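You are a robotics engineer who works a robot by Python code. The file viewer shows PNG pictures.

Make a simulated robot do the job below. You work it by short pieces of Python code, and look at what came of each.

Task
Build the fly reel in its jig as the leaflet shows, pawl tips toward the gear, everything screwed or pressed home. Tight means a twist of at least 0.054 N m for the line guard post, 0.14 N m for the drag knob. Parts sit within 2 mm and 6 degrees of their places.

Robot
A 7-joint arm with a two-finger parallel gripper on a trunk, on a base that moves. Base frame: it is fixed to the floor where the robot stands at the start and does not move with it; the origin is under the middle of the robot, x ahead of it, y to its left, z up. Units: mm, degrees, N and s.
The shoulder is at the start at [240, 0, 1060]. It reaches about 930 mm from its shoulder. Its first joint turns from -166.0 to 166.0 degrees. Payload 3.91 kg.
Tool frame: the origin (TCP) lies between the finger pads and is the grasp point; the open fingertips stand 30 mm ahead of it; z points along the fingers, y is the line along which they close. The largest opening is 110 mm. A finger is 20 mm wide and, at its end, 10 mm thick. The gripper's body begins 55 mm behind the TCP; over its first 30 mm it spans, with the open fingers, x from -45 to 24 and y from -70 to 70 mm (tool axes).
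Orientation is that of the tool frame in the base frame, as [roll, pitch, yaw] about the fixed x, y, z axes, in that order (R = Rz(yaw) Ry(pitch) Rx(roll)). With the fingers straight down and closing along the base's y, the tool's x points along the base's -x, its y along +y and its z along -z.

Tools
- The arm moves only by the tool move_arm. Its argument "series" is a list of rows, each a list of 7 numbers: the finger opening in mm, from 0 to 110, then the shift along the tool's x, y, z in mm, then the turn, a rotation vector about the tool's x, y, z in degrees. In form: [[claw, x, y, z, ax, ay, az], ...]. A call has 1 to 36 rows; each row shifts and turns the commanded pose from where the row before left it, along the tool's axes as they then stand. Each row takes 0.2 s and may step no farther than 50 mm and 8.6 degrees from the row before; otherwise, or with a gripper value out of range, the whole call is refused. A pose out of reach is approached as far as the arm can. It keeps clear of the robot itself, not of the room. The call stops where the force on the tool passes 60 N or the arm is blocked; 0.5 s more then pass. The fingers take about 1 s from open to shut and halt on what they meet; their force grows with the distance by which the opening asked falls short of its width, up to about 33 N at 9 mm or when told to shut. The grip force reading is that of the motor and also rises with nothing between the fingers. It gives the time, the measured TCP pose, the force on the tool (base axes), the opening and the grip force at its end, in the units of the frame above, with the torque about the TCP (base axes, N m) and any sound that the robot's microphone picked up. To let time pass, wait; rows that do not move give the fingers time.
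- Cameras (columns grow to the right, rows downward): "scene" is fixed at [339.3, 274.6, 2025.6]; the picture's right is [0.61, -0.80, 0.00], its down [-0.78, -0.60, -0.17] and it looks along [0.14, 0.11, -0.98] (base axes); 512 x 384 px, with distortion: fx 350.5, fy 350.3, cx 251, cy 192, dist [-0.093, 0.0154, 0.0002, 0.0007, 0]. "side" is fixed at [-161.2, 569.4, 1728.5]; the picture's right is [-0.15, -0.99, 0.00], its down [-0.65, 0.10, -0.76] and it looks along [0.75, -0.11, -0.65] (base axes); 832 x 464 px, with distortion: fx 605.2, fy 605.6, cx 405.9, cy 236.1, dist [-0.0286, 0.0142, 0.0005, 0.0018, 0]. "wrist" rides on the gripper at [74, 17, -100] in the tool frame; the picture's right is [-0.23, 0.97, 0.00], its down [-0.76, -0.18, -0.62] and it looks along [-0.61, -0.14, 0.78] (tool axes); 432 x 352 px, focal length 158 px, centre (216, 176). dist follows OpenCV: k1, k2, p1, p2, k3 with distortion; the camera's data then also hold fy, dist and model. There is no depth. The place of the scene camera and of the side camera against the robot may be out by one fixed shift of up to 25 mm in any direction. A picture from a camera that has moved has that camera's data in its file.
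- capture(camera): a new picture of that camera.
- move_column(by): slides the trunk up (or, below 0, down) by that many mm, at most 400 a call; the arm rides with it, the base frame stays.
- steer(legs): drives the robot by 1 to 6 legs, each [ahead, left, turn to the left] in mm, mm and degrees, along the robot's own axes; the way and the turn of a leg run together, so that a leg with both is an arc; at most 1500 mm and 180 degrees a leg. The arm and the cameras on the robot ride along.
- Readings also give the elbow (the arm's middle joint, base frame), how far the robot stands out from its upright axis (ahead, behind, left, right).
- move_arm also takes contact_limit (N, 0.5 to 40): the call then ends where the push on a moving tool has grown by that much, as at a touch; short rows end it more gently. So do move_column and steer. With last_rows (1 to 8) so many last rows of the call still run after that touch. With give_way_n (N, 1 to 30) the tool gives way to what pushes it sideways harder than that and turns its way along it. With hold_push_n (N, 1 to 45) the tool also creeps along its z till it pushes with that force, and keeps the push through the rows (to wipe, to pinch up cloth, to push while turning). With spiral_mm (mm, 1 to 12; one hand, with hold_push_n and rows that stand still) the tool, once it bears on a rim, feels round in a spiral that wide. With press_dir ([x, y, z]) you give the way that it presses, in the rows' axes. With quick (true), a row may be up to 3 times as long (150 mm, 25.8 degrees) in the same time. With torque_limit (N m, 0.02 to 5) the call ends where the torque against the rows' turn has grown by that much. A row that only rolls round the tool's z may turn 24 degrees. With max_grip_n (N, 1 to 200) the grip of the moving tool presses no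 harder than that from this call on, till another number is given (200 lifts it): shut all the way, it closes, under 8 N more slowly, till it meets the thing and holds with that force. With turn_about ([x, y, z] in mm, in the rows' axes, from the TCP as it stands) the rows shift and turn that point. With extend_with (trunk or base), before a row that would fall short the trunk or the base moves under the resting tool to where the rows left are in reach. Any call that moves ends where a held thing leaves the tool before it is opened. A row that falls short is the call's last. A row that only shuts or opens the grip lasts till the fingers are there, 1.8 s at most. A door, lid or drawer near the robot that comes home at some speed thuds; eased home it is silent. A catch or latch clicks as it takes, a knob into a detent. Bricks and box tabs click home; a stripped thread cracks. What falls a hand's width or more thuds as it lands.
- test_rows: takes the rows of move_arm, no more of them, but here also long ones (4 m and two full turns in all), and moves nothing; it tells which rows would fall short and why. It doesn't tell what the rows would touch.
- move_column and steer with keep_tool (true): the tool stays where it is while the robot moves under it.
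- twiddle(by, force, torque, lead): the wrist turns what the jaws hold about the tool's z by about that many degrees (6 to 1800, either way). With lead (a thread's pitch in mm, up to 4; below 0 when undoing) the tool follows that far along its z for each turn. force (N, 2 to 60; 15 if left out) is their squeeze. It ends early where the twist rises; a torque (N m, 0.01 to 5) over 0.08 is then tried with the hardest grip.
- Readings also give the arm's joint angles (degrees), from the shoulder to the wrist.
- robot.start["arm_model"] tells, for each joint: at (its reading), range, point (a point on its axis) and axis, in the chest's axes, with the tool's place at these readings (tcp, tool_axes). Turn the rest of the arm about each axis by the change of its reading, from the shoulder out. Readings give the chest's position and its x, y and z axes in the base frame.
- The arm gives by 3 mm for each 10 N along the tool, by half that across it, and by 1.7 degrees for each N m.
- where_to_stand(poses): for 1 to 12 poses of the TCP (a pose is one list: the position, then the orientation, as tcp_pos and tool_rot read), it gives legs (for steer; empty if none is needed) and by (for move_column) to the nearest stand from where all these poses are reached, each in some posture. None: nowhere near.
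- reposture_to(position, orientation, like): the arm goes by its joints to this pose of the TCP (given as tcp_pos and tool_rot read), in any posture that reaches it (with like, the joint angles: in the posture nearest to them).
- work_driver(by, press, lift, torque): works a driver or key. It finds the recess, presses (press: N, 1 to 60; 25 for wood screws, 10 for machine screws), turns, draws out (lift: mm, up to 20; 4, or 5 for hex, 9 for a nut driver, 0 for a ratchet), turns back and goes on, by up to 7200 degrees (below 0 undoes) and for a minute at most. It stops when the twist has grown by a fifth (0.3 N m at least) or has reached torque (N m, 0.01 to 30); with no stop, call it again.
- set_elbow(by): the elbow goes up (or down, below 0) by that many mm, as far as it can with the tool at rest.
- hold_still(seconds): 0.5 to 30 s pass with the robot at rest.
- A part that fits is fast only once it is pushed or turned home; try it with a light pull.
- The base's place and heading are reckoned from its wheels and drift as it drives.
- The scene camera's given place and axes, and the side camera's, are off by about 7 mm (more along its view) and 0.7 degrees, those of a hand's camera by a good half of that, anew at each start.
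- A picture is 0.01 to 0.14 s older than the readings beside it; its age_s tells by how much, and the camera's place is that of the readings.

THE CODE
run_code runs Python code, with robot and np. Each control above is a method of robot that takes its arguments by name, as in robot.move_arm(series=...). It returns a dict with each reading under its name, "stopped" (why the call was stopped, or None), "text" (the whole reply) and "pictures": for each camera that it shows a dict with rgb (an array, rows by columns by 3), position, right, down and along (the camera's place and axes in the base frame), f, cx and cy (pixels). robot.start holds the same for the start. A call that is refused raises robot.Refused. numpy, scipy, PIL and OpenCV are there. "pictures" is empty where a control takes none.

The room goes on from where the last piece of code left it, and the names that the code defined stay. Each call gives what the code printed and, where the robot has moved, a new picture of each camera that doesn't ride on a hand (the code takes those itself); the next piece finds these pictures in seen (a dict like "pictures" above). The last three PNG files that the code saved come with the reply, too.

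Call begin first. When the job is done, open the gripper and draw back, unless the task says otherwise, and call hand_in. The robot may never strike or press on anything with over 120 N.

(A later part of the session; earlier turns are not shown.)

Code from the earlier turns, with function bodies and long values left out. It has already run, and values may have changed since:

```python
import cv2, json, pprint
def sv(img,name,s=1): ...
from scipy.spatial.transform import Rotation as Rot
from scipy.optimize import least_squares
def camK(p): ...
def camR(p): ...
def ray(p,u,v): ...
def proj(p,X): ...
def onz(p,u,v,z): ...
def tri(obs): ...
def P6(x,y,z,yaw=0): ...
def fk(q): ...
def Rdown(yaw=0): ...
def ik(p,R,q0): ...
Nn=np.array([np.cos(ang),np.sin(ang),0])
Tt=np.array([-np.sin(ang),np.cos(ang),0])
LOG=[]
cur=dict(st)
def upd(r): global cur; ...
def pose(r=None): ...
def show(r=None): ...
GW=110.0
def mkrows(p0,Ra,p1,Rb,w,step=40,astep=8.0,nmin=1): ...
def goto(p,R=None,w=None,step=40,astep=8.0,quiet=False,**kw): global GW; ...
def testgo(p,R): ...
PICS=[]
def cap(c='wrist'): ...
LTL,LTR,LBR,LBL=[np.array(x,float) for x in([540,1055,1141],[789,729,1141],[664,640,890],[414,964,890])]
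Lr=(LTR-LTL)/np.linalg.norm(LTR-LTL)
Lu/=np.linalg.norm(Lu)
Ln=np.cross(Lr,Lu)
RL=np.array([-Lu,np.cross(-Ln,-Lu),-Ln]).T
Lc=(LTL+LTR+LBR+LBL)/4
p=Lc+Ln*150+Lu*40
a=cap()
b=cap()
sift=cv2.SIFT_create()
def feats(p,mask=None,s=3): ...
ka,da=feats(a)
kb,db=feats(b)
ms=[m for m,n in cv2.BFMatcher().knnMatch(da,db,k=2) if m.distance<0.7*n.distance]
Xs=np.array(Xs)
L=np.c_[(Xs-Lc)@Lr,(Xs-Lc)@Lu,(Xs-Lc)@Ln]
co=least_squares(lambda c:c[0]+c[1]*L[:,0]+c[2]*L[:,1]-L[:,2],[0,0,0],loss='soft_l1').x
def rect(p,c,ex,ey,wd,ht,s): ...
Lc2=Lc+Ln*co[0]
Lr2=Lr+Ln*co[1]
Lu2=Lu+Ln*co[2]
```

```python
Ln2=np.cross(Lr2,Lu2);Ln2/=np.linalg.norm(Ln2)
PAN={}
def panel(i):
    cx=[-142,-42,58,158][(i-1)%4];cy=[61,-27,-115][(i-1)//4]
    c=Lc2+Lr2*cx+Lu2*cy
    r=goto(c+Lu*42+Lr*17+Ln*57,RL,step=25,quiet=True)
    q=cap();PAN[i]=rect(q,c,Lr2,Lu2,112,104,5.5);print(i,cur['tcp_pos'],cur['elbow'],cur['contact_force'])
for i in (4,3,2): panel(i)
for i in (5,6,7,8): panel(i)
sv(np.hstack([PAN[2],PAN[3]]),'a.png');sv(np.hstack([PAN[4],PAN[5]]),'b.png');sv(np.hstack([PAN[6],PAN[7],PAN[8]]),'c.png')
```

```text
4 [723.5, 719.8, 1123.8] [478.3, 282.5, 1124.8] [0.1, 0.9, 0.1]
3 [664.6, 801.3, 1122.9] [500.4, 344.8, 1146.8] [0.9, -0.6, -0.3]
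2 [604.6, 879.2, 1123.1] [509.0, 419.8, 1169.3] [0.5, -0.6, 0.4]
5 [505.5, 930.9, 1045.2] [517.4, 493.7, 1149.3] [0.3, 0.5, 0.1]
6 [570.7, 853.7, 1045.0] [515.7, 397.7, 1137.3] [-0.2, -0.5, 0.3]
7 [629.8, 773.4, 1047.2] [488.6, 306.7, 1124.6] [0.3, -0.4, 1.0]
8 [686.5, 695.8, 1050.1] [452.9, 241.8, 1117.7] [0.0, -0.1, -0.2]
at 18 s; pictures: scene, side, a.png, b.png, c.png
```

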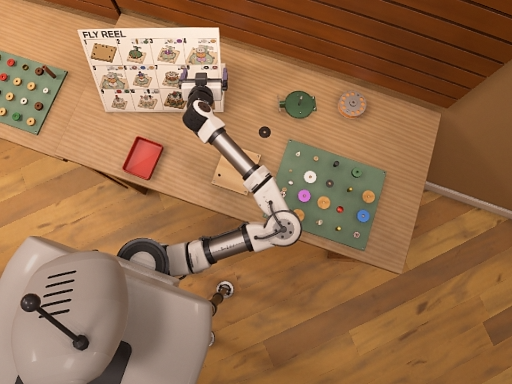

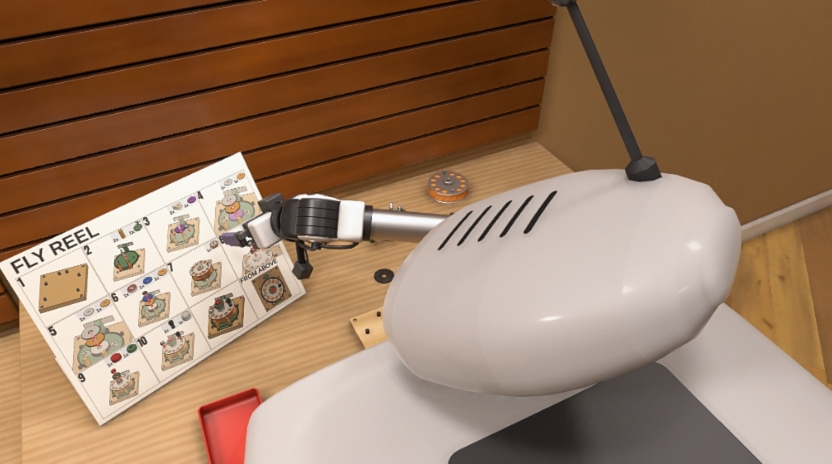

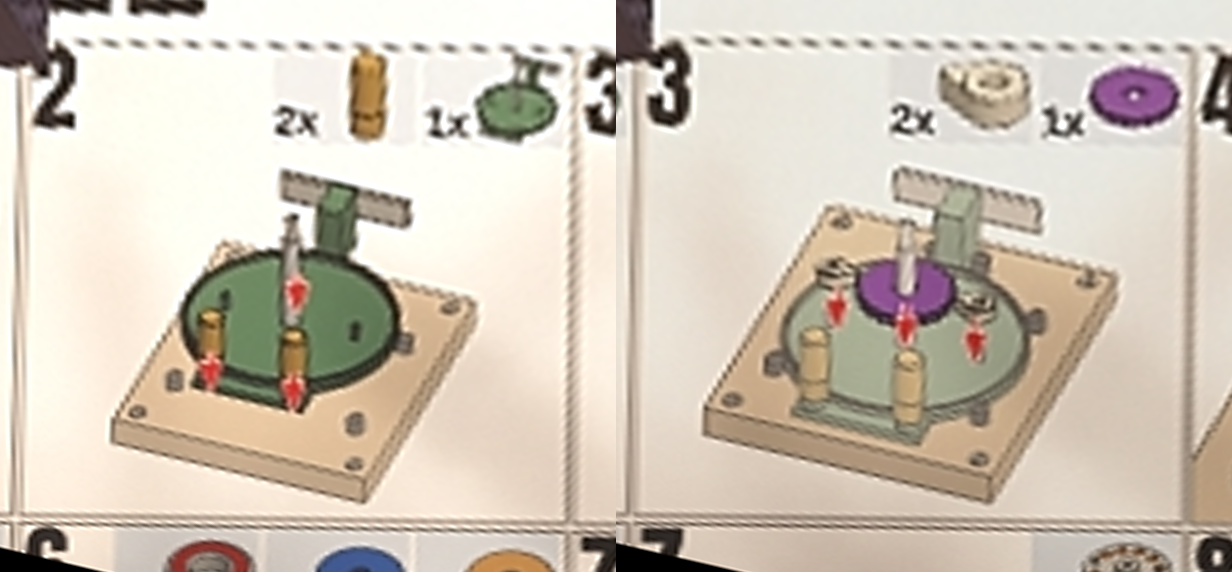

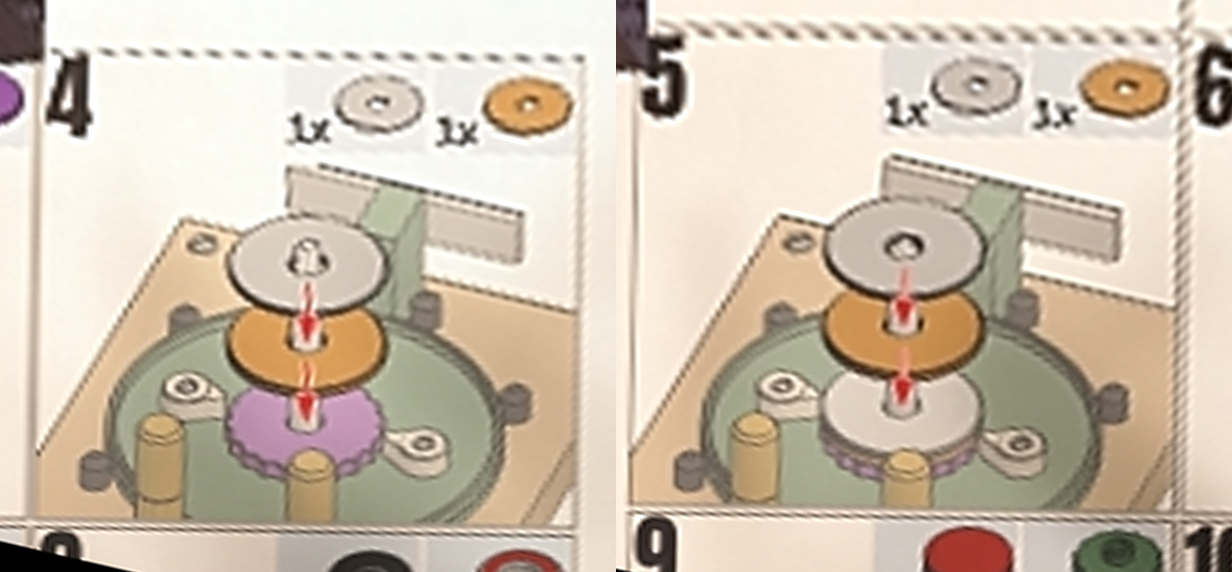

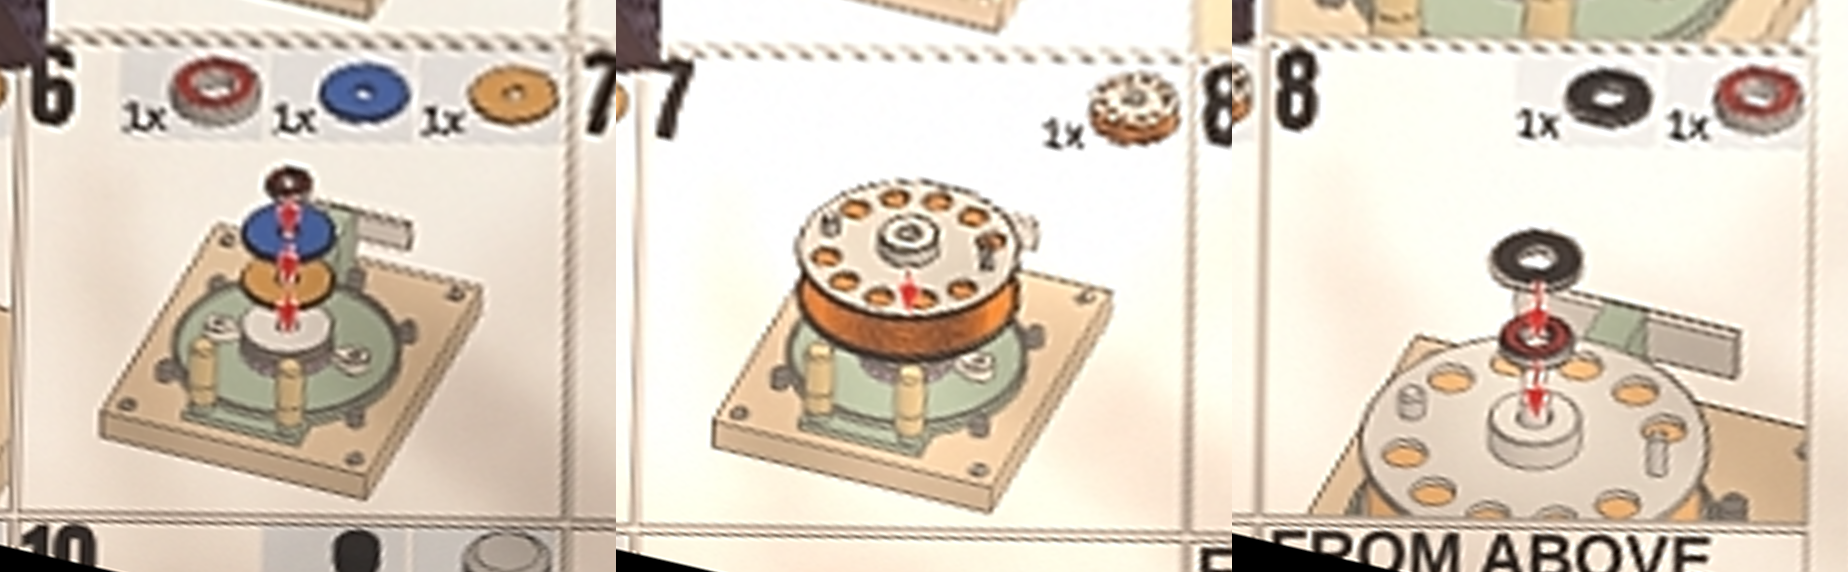

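```python
for i in (12,11,10,9): panel(i)
sv(np.hstack([PAN[9],PAN[10]]),'a.png',1.3);sv(np.hstack([PAN[11],PAN[12]]),'b.png',1.3)
```

```text
12 [653.1, 666.5, 971.8] [429.4, 210.0, 1062.7] [0.2, -0.4, 0.2]
11 [594.3, 745.6, 972.2] [481.9, 277.5, 1060.0] [-0.1, 0.1, -0.4]
10 [535.4, 825.4, 969.0] [521.0, 382.2, 1063.3] [0.9, -0.6, -0.1]
9 [473.9, 908.6, 969.2] [528.6, 495.1, 1070.3] [0.0, -0.1, -0.5]
at 23 s; pictures: scene, side, a.png, b.png
```

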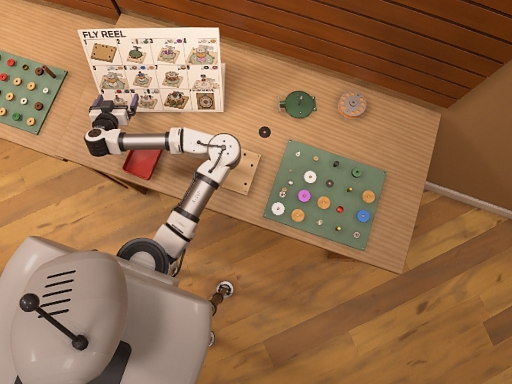

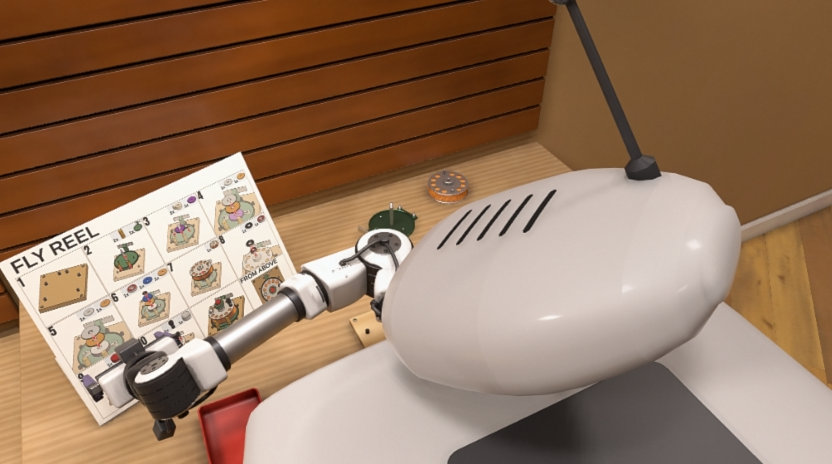

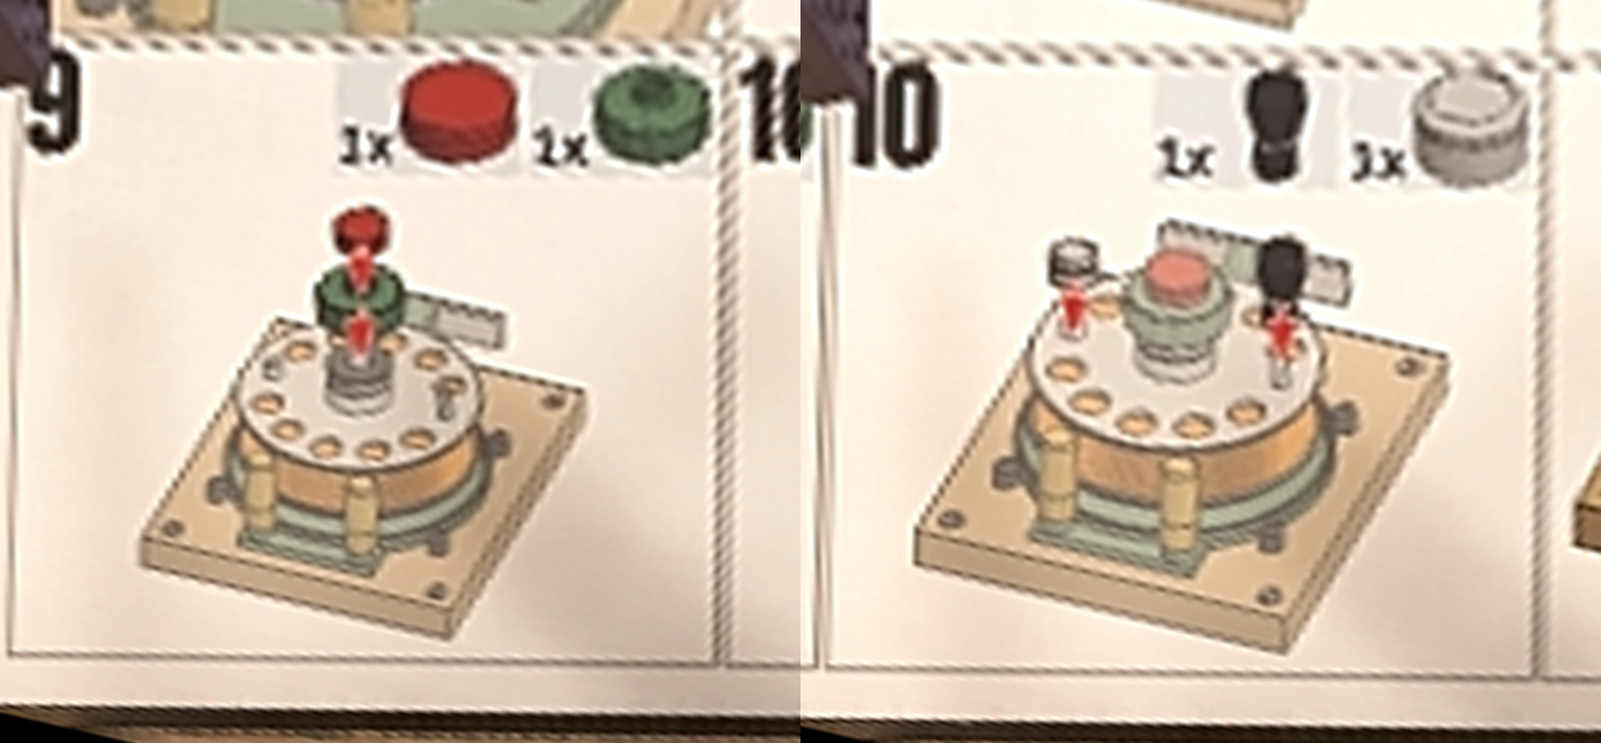

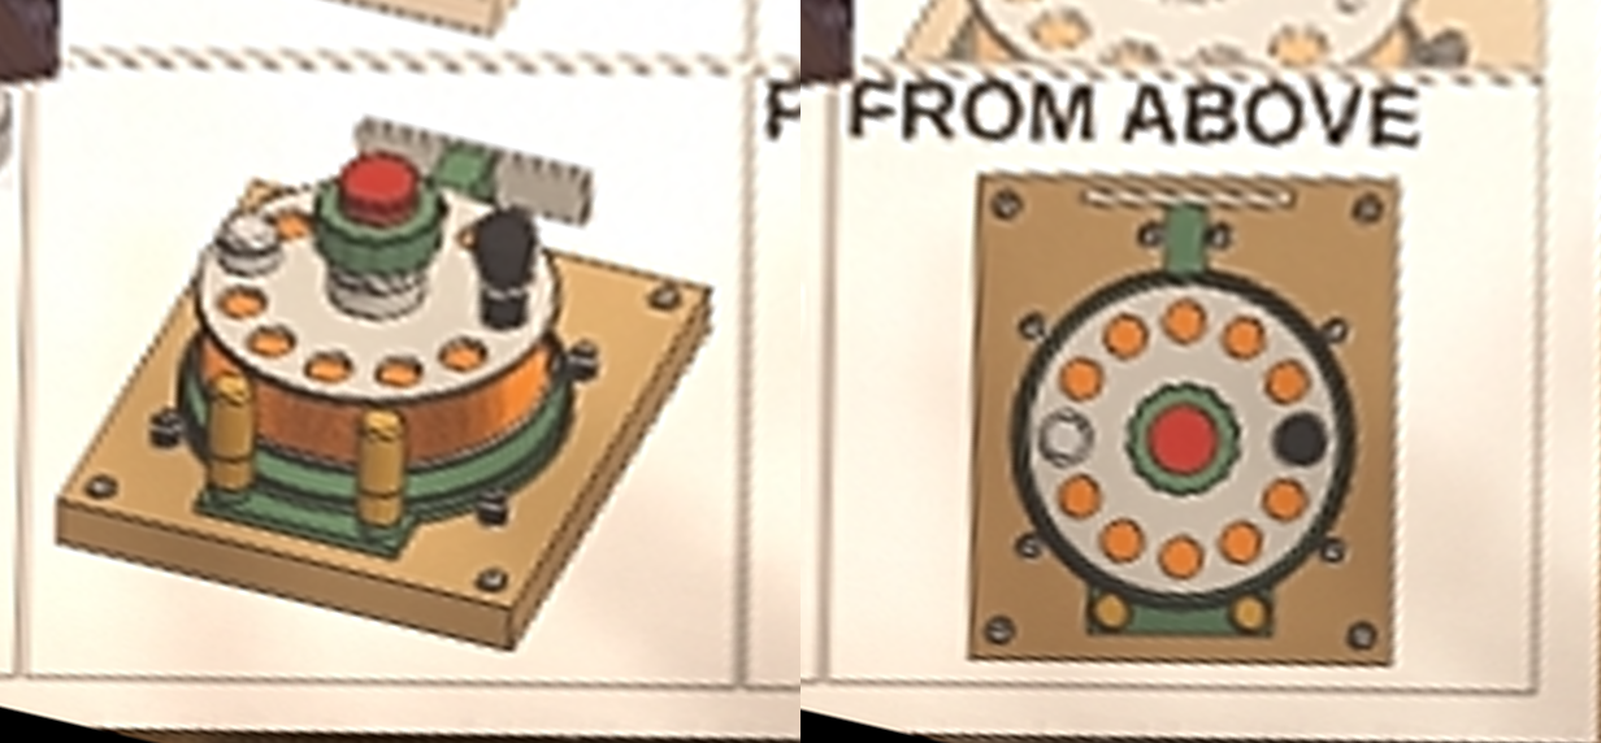

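```python
p,_=pose()
goto(p+Ln*60+[0,0,60],RL)
goto(600*Nn+450*Tt+[0,0,1080],Rdown(18))
r=upd(robot.steer(legs=[[0,-335,0]]));print(r['text'])
```

```text
t 24.2 p [435.0, 875.3, 1059.5] rot [-179.3, 58.6, -141.9] F [0.4, 1.2, -0.2] T [-0.01, 0.04, -0.04] w 110.0 gf 0.1 | q [18.6, 99.8, -75.9, 133.2, -131.9, 97.8, -89.6] elb [522.6, 492.6, 1136.7] | stop None
t 26.3 p [426.0, 617.6, 1080.2] rot [179.8, -0.1, -161.7] F [-1.0, -0.6, 0.3] T [0.04, -0.06, 0.0] w 110.0 gf 0.1 | q [56.0, 105.5, -57.3, 128.9, -56.4, 103.4, -98.5] elb [456.9, 270.8, 1180.0] | stop None
time_s: 29.3
tcp_pos: [532.6, 296.7, 1079.2]
tool_rot: [179.7, -0.1, -162.0]
contact_force: [1.2, 0.4, 0.5]
torque: [0.03, 0.01, 0.01]
gripper_width: 110.0
finger_force: 0.0
joint angles: [56.0, 105.5, -57.4, 129.0, -56.5, 103.4, -98.5]
elbow: [560.7, -49.7, 1176.9]
trunk travel left (down, up): [-581.0, 101.0]
robot x, y, heading: [46.8, 65.1, 17.8]
stands out: [580.0, 340.0, 340.0, 340.0]
chest position: [177.7, 108.1, 1066.7]
chest axes: [[0.9521, 0.3058, 0.0], [-0.3058, 0.9521, 0.0007], [0.0002, -0.0007, 1.0]]
at 29 s; pictures: scene, side
```

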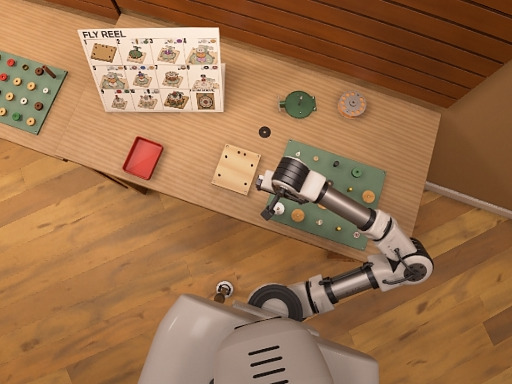

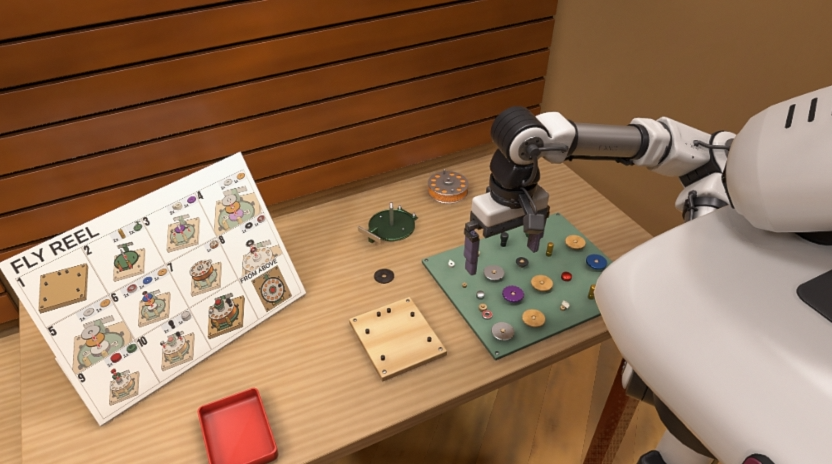

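```python
def fkw(r):
    p,R,_,_=fk(np.array(r['joint angles']));C=np.array(r['chest axes']).T
    return C@p+r['chest position'],C@R
def cmp(r):
    p,R=pose(r);pf,Rf=fkw(r)
    print(p,r['tool_rot'],'fk-diff',pf-p,Rot.from_matrix(Rf@R.T).as_rotvec(degrees=True),'chest',r['chest position'])
for r in LOG[::2]: cmp(r)
print('--')
for row in ([0,0,0],[0,0,0],[-30,0,0],[0,0,0],[30,0,0],[0,0,0],[-30,0,0],[30,0,0],[0,1,0],[0,1,0],[0,1,0],[0,-1,0],[0,-1,0],[0,-1,0]):
    r=upd(robot.move_arm(series=[[110]+row+[0,0,0]]));print(row,end=' ');cmp(r)
    c=cap();p,R=pose();print('      cam in tool',R.T@(c['position']-p),c['state']['tcp_pos'],r['time_s'])
```

```text
[ 479.7  514.7 1191.1] [179.9, 0.0, -161.9] fk-diff [ 0.34  0.94 -0.45] [-0.07 -0.05 -0.05] chest [73.2, 428.6, 1059.8]
[ 565.9  718.9 1130.2] [179.9, 58.6, -142.2] fk-diff [0.84 0.4  0.12] [-0.02  0.08  0.06] chest [73.5, 428.7, 1060.5]
[ 664.6  801.3 1122.9] [179.8, 58.4, -142.8] fk-diff [ 0.04  0.45 -0.37] [ 0.02 -0.05  0.01] chest [72.9, 428.9, 1061.0]
[ 505.5  930.9 1045.2] [179.9, 58.6, -142.3] fk-diff [-0.19  0.14 -0.94] [-0.08  0.    0.11] chest [73.1, 428.2, 1060.2]
[ 629.8  773.4 1047.2] [-180.0, 58.6, -142.6] fk-diff [-0.48  0.12 -0.42] [-0.03 -0.    0.03] chest [72.7, 427.6, 1062.0]
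[653.1 666.5 971.8] [180.0, 58.6, -142.7] fk-diff [ 0.43 -0.89  0.17] [ 0.04 -0.01  0.01] chest [73.3, 428.0, 1064.2]
[535.4 825.4 969. ] [-180.0, 58.6, -142.7] fk-diff [-1.39 -0.46 -1.94] [-0.04  0.01 -0.11] chest [72.9, 428.3, 1061.9]
[ 435.   875.3 1059.5] [-179.3, 58.6, -141.9] fk-diff [ 0.14  1.2  -0.  ] [-0.06  0.05 -0.03] chest [73.9, 428.8, 1065.6]
[ 532.6  296.7 1079.2] [179.7, -0.1, -162.0] fk-diff [-0.97  0.1   0.62] [-0.03  0.   -0.01] chest [177.7, 108.1, 1066.7]
--
[0, 0, 0] [ 532.9  297.3 1078.4] [179.8, -0.1, -162.0] fk-diff [ 0.48 -0.2   1.8 ] [ 0.08  0.05 -0.1 ] chest [179.0, 108.3, 1066.8]
      cam in tool [  75.4    19.33 -101.3 ] [532.9, 297.3, 1078.4] 29.8
[0, 0, 0] [ 532.9  297.3 1078.4] [179.8, -0.1, -162.0] fk-diff [ 0.47 -0.26  1.79] [ 0.07  0.05 -0.09] chest [179.0, 108.2, 1066.8]
      cam in tool [  75.4    19.33 -101.3 ] [532.9, 297.3, 1078.4] 30.0
[-30, 0, 0] [ 560.9  307.7 1079. ] [179.8, -0.2, -162.0] fk-diff [-0.17 -0.68  2.01] [0.01 0.02 0.05] chest [178.0, 108.4, 1067.6]
      cam in tool [  75.81   17.62 -101.38] [560.9, 307.7, 1079.0] 30.7
[0, 0, 0] [ 560.7  307.6 1079. ] [179.8, -0.1, -162.0] fk-diff [ 0.27 -0.79  1.66] [ 0.03  0.01 -0.09] chest [178.1, 108.4, 1067.6]
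      cam in tool [  75.76   17.55 -101.31] [560.7, 307.6, 1079.0] 31.1
[30, 0, 0] [ 532.7  298.6 1080.6] [179.7, 0.1, -162.0] fk-diff [-0.34 -0.14 -0.01] [-0.07 -0.07  0.02] chest [178.2, 108.5, 1067.5]
      cam in tool [ 74.37  18.64 -99.33] [532.7, 298.6, 1080.6] 31.7
[0, 0, 0] [ 532.2  298.1 1080.5] [179.8, -0.1, -161.9] fk-diff [ 0.07 -0.52  0.09] [ 0.04 -0.08 -0.15] chest [178.1, 108.5, 1067.6]
      cam in tool [ 74.66  18.07 -99.91] [532.2, 298.1, 1080.5] 32.0
[-30, 0, 0] [ 560.3  307.1 1080. ] [179.8, -0.1, -162.1] fk-diff [ 0.33 -0.55  0.49] [-0.01 -0.04  0.  ] chest [178.1, 108.4, 1067.6]
      cam in tool [ 73.55  18.16 -99.61] [560.3, 307.1, 1080.0] 33.1
[30, 0, 0] [ 530.9  296.3 1080.7] [179.7, 0.1, -162.1] fk-diff [ 0.35 -0.5  -0.09] [-0.12  0.02  0.  ] chest [178.2, 108.6, 1067.5]
      cam in tool [ 74.82  18.22 -98.54] [530.9, 296.3, 1080.7] 33.8
[0, 1, 0] [ 531.7  296.3 1080.6] [179.7, -0.1, -162.0] fk-diff [-0.77  0.87  0.55] [-0.1  -0.05  0.03] chest [178.1, 108.5, 1067.6]
      cam in tool [ 73.46  19.28 -99.07] [531.7, 296.3, 1080.6] 34.3
[0, 1, 0] [ 532.1  298.3 1079.9] [179.7, -0.1, -162.0] fk-diff [-0.39  0.24  1.03] [-0.1  -0.03 -0.11] chest [178.1, 108.5, 1067.5]
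      cam in tool [  73.71   18.85 -101.37] [532.1, 298.3, 1079.9] 34.9
[0, 1, 0] [ 530.8  299.3 1079.3] [179.7, -0.1, -162.0] fk-diff [0.3  0.49 1.73] [ 0.   -0.01 -0.01] chest [178.1, 108.5, 1067.6]
      cam in tool [  74.37   18.43 -100.08] [530.8, 299.3, 1079.3] 35.3
[0, -1, 0] [ 531.4  299.1 1080. ] [179.7, -0.1, -162.0] fk-diff [ 0.03 -0.11  1.03] [-0.1  -0.03 -0.01] chest [178.1, 108.5, 1067.6]
      cam in tool [ 74.44  18.87 -99.57] [531.4, 299.1, 1080.0] 35.8
[0, -1, 0] [ 530.5  297.4 1080.2] [179.7, -0.1, -162.0] fk-diff [ 1.22 -0.15  1.29] [-0.03 -0.11 -0.07] chest [178.1, 108.4, 1067.6]
      cam in tool [  74.28   18.4  -100.08] [530.5, 297.4, 1080.2] 36.4
[0, -1, 0] [ 532.3  296.8 1080.7] [179.7, -0.1, -162.0] fk-diff [-0.23 -0.37  0.6 ] [-0.07 -0.05 -0.07] chest [178.1, 108.4, 1067.6]
      cam in tool [ 73.77  17.7  -99.68] [532.3, 296.8, 1080.7] 36.8
at 37 s; pictures: scene, side
```

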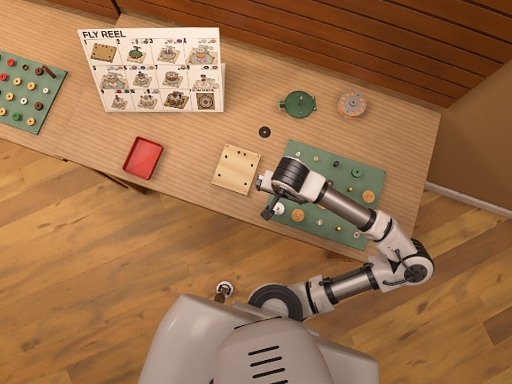

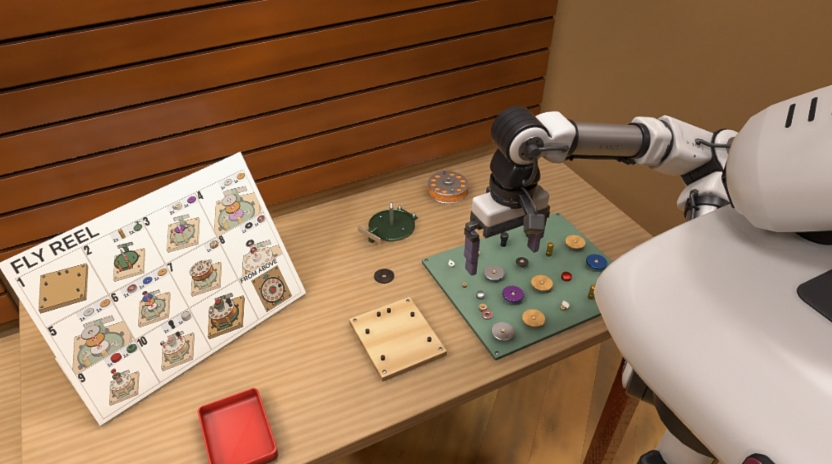

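```python
def NT(n,t,z): return n*Nn+t*Tt+np.array([0,0,z],float)
def toNT(X): X=np.array(X);return np.array([X@Nn,X@Tt,X[2]])
def fused(r=None):
    r=r or cur
    p,R=pose(r);pf,Rf=fkw(r)
    return 0.35*p+0.65*pf,Rot.from_matrix([R,Rf]).mean([0.4,0.6]).as_matrix()
CMD=list(fused())
def applyrows(rows):
    p,R=CMD
    for r in rows:
        p=p+R@np.array(r[1:4]);R=R@Rot.from_rotvec(r[4:7],degrees=True).as_matrix()
    CMD[0],CMD[1]=p,R
def resync(g=1.0):
    p,R=fused();CMD[0]=CMD[0]+g*(p-CMD[0]);CMD[1]=Rot.from_matrix([CMD[1],R]).mean([1-g+1e-9,g]).as_matrix()
def show(r=None):
    r=r or cur
    p,R=fused(r)
    print('t',r['time_s'],'NT',toNT(p),'rot',r['tool_rot'],'F',r['contact_force'],'T',r['torque'],'w',r['gripper_width'],'gf',r['finger_force'],'q',np.round(r['joint angles']).astype(int).tolist(),'ez',r['elbow'][2],'stop',r['stopped'],*[(k,r[k]) for k in r if 'sound' in k or 'hear' in k])
def rows_run(rows,g=0.3,**kw):
    while rows:
        r=upd(robot.move_arm(series=rows[:36],**kw));applyrows(rows[:36]);rows=rows[36:]
        if r['stopped']: resync(1.0);return r
    if g: resync(g)
    return r
def goto(p,R=None,w=None,step=40,astep=8.0,quiet=False,g=0.3,settle=0,**kw):
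    global GW
    if w is not None: GW=w
    if R is None: R=CMD[1]
    rows=mkrows(CMD[0],CMD[1],np.array(p,float),R,GW,step,astep)+[[GW,0,0,0,0,0,0]]*settle
    r=rows_run(rows,g,**kw)
    if not quiet or r['stopped']: show(r)
    return r
Y0=18.3
SV=[]
for n,t in [(640,120),(640,0),(640,-120),(780,-120),(780,0),(780,120),(700,290)]:
    goto(NT(n,t,1000),Rdown(Y0),settle=1);print('   err',fused()[0]-NT(n,t,1000));SV.append(cap())
sv(np.vstack([np.hstack([s['rgb'][:200] for s in SV[:2]]),np.hstack([s['rgb'][:200] for s in SV[2:4]]),np.hstack([s['rgb'][:200] for s in SV[5:7]])]),'a.png',1.8)
```

```text
t 38.2 NT [640.81 119.96 999.73] rot [179.8, -0.1, -162.1] F [0.7, 0.2, 1.4] T [-0.01, 0.0, -0.03] w 110.0 gf 0.1 q [54, 100, -71, 129, -70, 98, -102] ez 1138.6 stop None
   err [ 0.78  0.21 -0.27]
t 39.5 NT [640.55   3.64 996.82] rot [-179.8, 0.1, -161.4] F [-0.2, 0.5, 0.1] T [0.0, 0.03, 0.04] w 110.0 gf 0.0 q [74, 101, -70, 130, -69, 97, -122] ez 1142.8 stop None
   err [-0.62  3.63 -3.18]
t 40.7 NT [ 638.69 -120.87  999.24] rot [179.8, 0.0, -161.4] F [0.8, -0.6, -0.2] T [0.0, -0.02, 0.01] w 110.0 gf 0.0 q [90, 100, -72, 124, -71, 99, -144] ez 1139.7 stop None
   err [-0.97 -1.23 -0.76]
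t 42.4 NT [ 780.47 -117.88 1001.19] rot [-179.9, 0.0, -162.0] F [0.5, 0.3, 0.7] T [-0.02, 0.02, -0.03] w 110.0 gf 0.0 q [69, 102, -79, 98, -76, 99, -149] ez 1142.0 stop None
   err [-0.22  2.16  1.19]
t 43.5 NT [ 780.51   -0.47 1000.88] rot [-179.8, 0.0, -162.0] F [0.6, -0.7, 0.1] T [0.0, -0.01, 0.05] w 110.0 gf 0.0 q [59, 104, -79, 104, -74, 97, -133] ez 1151.6 stop None
   err [ 0.63 -0.29  0.88]
t 44.6 NT [778.75 118.93 999.62] rot [-179.8, -0.1, -161.7] F [0.3, 0.3, -0.1] T [0.04, -0.02, -0.03] w 110.0 gf 0.1 q [45, 106, -81, 103, -72, 95, -120] ez 1164.9 stop None
   err [-0.86 -1.41 -0.38]
t 46.2 NT [698.55 291.82 999.47] rot [-179.9, -0.1, -161.7] F [0.0, -0.6, 0.3] T [0.02, 0.01, -0.01] w 110.0 gf 0.1 q [24, 110, -83, 106, -69, 91, -96] ez 1186.7 stop None
   err [-1.95  1.27 -0.53]
at 46 s; pictures: scene, side, a.png
```

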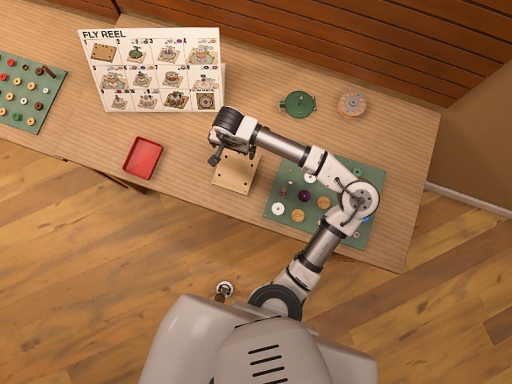

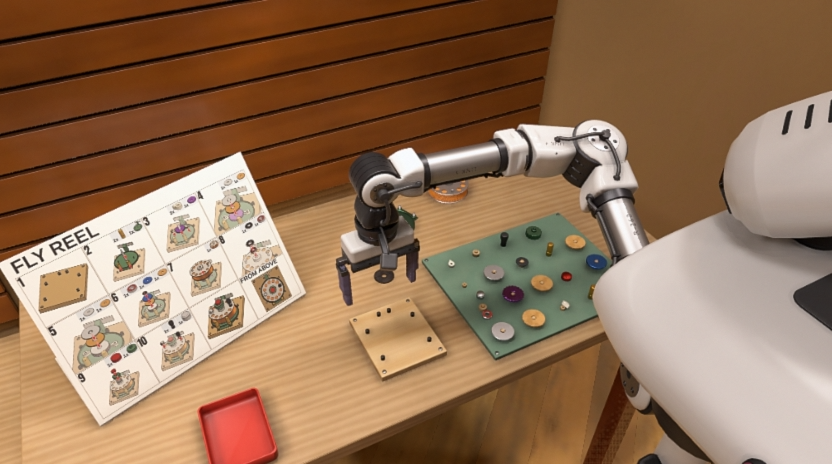

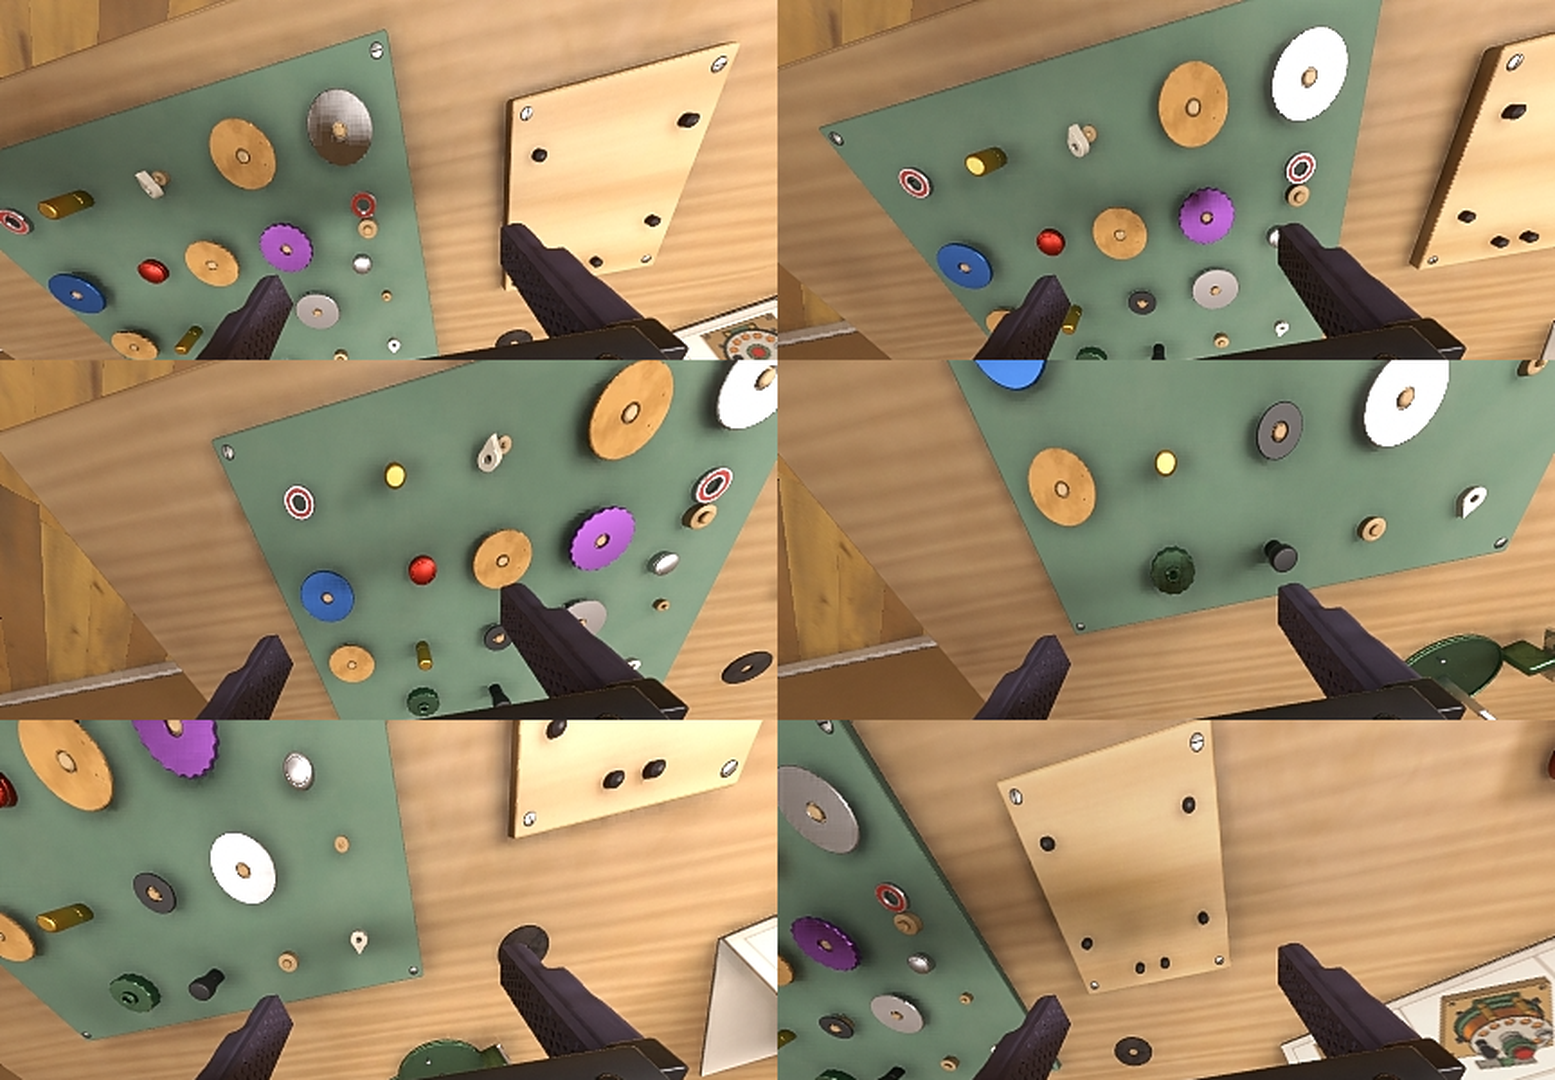

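```python
def px(tile,x,y):
    col,row=tile%2,tile//2
    return ((x+.5)/1.8-.5-432*col,(y+.5)/1.8-.5-200*row)
tiles=[SV[0],SV[1],SV[2],SV[3],SV[5],SV[6]]
def T(*a):
    X,e=tri([(tiles[t],*px(t,x,y)) for t,x,y in a]);return toNT(X),np.round(e,1)
print('mat screw NL',T((0,376,50),(5,825,727)))
print('mat screw NR',T((1,836,138),(2,228,452)))
print('mat screw FL',T((3,1500,542),(4,413,970)))
print('mat screw FR',T((3,1080,626),(4,87,1034)))
print('jig screw NR',T((0,527,112),(1,1515,62),(5,1016,796)))
print('jig screw FR',T((1,1432,259),(4,530,818),(5,1094,985)))
print('jig screw FL',T((0,646,259),(4,729,768),(5,1219,960)))
print('purple',T((0,286,249),(1,1207,217),(2,601,540),(5,824,943)))
print('silver far',T((0,317,312),(1,1216,290),(3,1405,397),(4,242,869),(5,896,1013)))
print('bearing R',T((1,914,182),(2,299,501)))
print('blackwasher',T((2,747,667),(5,1133,1051)))
```

```text
mat screw NL (array([546.64, 136.1 , 873.08]), array([0.5, 0.5]))
mat screw NR (array([ 541.03, -200.38,  873.45]), array([0.1, 0.1]))
mat screw FL (array([816.54, 131.8 , 868.28]), array([1.1, 1.1]))
mat screw FR (array([ 808.52, -205.09,  871.57]), array([0.2, 0.2]))
jig screw NR (array([597.66, 222.51, 874.64]), array([0.8, 1.5, 0.7]))
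jig screw FR (array([727.77, 219.89, 874.45]), array([1.2, 1.4, 0.5]))
jig screw FL (array([729.36, 330.12, 874.86]), array([0.4, 0.6, 0.3]))
purple (array([644.14,  33.71, 883.28]), array([0.5, 1.4, 1. , 2. ]))
silver far (array([712.32,  32.99, 881.28]), array([0.4, 1.1, 2.3, 0.8, 2.3]))
bearing R (array([ 575.49, -166.96,  877.33]), array([0.4, 0.4]))
blackwasher (array([820.93, 225.04, 860.64]), array([0.1, 0.1]))
at 46 s; pictures: none, as the robot has not moved
```

```python
def look(n,t,z,yaw=0,tilt=0,step=25):
    R=Rdown(Y0+yaw)@Rot.from_euler('y',tilt,degrees=True).as_matrix()
    goto(NT(n,t,z),R,step=step,astep=6,settle=2,quiet=True)
    c=cap();SV.append(c);print(len(SV)-1,(n,t,z,yaw),'err',fused()[0]-NT(n,t,z),np.round(cur['joint angles']),cur['elbow'][2]);return c
look(690,275,960,0);look(680,240,960,-45);look(660,230,960,-90);look(620,260,965,-135);look(620,275,965,-180)
look(620,80,975,-180);look(660,40,975,-135);look(660,30,975,-90);look(600,-20,975,-90);look(620,-140,975,-90);look(730,-120,975,-90);look(740,20,975,-90)
look(700,-60,975,-180);look(600,-80,975,-180);look(700,-60,1040,-120);look(700,20,1040,-30)
look(620,60,970,0);look(620,-80,970,0);look(720,-100,975,0);look(720,70,970,0);look(810,60,975,0);look(810,-100,980,0)
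```

```text
7 (690, 275, 960, 0) err [-0.14 -0.3  -0.68] [ 27. 107. -86. 112. -72.  87. -95.] 1172.1
8 (680, 240, 960, -45) err [ 0.32 -0.95  1.17] [ 34. 109. -85. 117. -71.  85. -52.] 1184.1
9 (660, 230, 960, -90) err [ 0.75 -1.36  0.17] [ 36. 108. -83. 121. -71.  87.  -5.] 1174.6
10 (620, 260, 965, -135) err [-0.23  0.44 -0.48] [ 31. 109. -81. 124. -69.  86.  49.] 1181.1
11 (620, 275, 965, -180) err [ 0.83 -0.68 -0.97] [ 28. 108. -81. 123. -70.  87.  95.] 1172.8
12 (620, 80, 975, -180) err [-1.8   2.57  0.4 ] [ 63. 101. -72. 135. -69.  94.  74.] 1141.4
13 (660, 40, 975, -135) err [0.48 0.86 0.28] [ 66.  98. -73. 128. -73.  98.  19.] 1123.5
14 (660, 30, 975, -90) err [ 0.89 -0.87  0.68] [ 68. 100. -74. 128. -72.  96. -28.] 1131.4
15 (600, -20, 975, -90) err [-0.35  0.83  1.02] [ 82.  97. -69. 138. -70.  98. -32.] 1111.5
16 (620, -140, 975, -90) err [ 0.08 -2.39  0.06] [ 95.  99. -75. 126. -73.  97. -57.] 1130.6
17 (730, -120, 975, -90) err [ 0.34  0.25 -0.25] [ 77. 101. -80. 109. -76.  96. -57.] 1134.6
18 (740, 20, 975, -90) err [ 0.86 -0.78  0.46] [ 62. 104. -81. 114. -74.  93. -37.] 1154.1
19 (700, -60, 975, -180) err [ 0.04 -0.46  0.18] [ 78. 110. -82. 119. -69.  86.  42.] 1189.2
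20 (600, -80, 975, -180) err [-0.32 -0.46 -1.64] [ 95. 109. -76. 134. -66.  87.  41.] 1185.7
21 (700, -60, 1040, -120) err [-0.98  0.75 -0.27] [ 75. 106. -71. 114. -68. 100. -17.] 1170.5
22 (700, 20, 1040, -30) err [ 0.18 -0.88 -0.28] [ 65. 105. -70. 117. -67. 100. -94.] 1169.5
23 (620, 60, 970, 0) err [-0.34 -0.42 -1.68] [  66.   98.  -72.  136.  -72.   97. -109.] 1119.0
24 (620, -80, 970, 0) err [2.01 0.09 0.65] [  88.   99.  -73.  131.  -72.   96. -136.] 1123.1
25 (720, -100, 975, 0) err [-1.36  0.76  0.61] [  76.  100.  -78.  113.  -76.   97. -142.] 1124.4
26 (720, 70, 970, 0) err [0.86 1.62 0.21] [  57.  104.  -80.  117.  -74.   92. -118.] 1149.8
27 (810, 60, 975, 0) err [ 1.5  -1.41 -0.2 ] [  49.  103.  -83.   99.  -76.   94. -130.] 1144.5
28 (810, -100, 980, 0) err [-0.62 -1.22 -1.27] [  64.  101.  -82.   94.  -78.   97. -149.] 1131.3
at 90 s; pictures: scene, side
```

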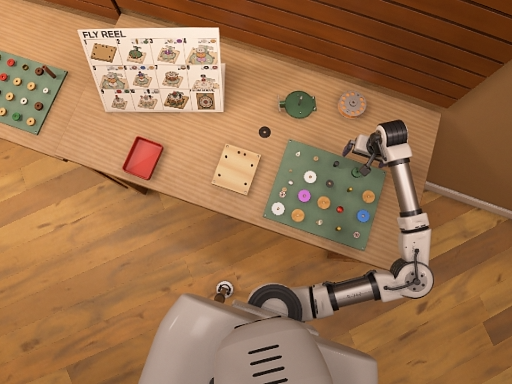

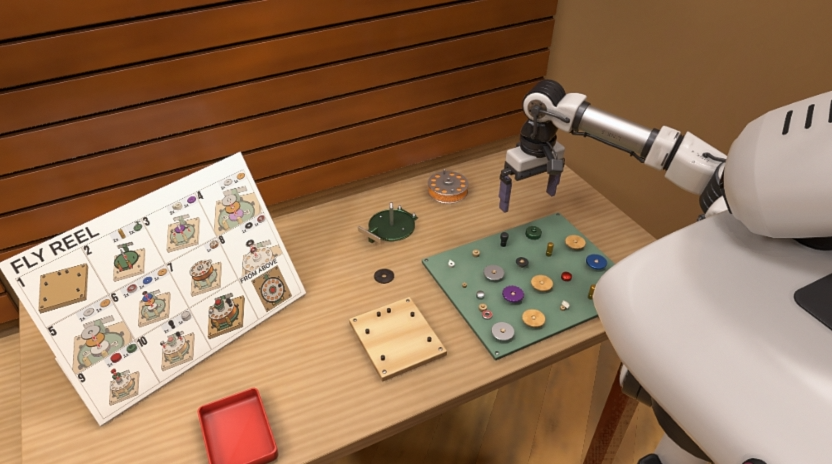

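```python
def top(p,n,t,z,wd,ht,s,grid=0):
    im=rect(p,NT(n,t,z),-Tt,Nn,wd,ht,s).copy()
    if grid:
        for tv in np.arange(np.ceil((t-wd/2)/grid)*grid,t+wd/2,grid):
            x=int((t+wd/2-tv)*s);cv2.line(im,(x,0),(x,8),(255,255,0),1);cv2.putText(im,str(int(tv)),(x-10,20),0,0.38,(255,255,0),1)
        for nv in np.arange(np.ceil((n-ht/2)/grid)*grid,n+ht/2,grid):
            y=int((n+ht/2-nv)*s);cv2.line(im,(0,y),(8,y),(255,255,0),1);cv2.putText(im,str(int(nv)),(10,y+4),0,0.38,(255,255,0),1)
    return im
sv(top(SV[21],680,-35,880,380,300,3,20),'a.png')
sv(top(SV[1],680,-35,880,380,300,3,20),'b.png')
sv(np.hstack([top(SV[7],662,275,880,150,170,4,20),top(SV[11],662,275,880,150,170,4,20)]),'c.png')
```

```text
at 90 s; pictures: a.png, b.png, c.png
```

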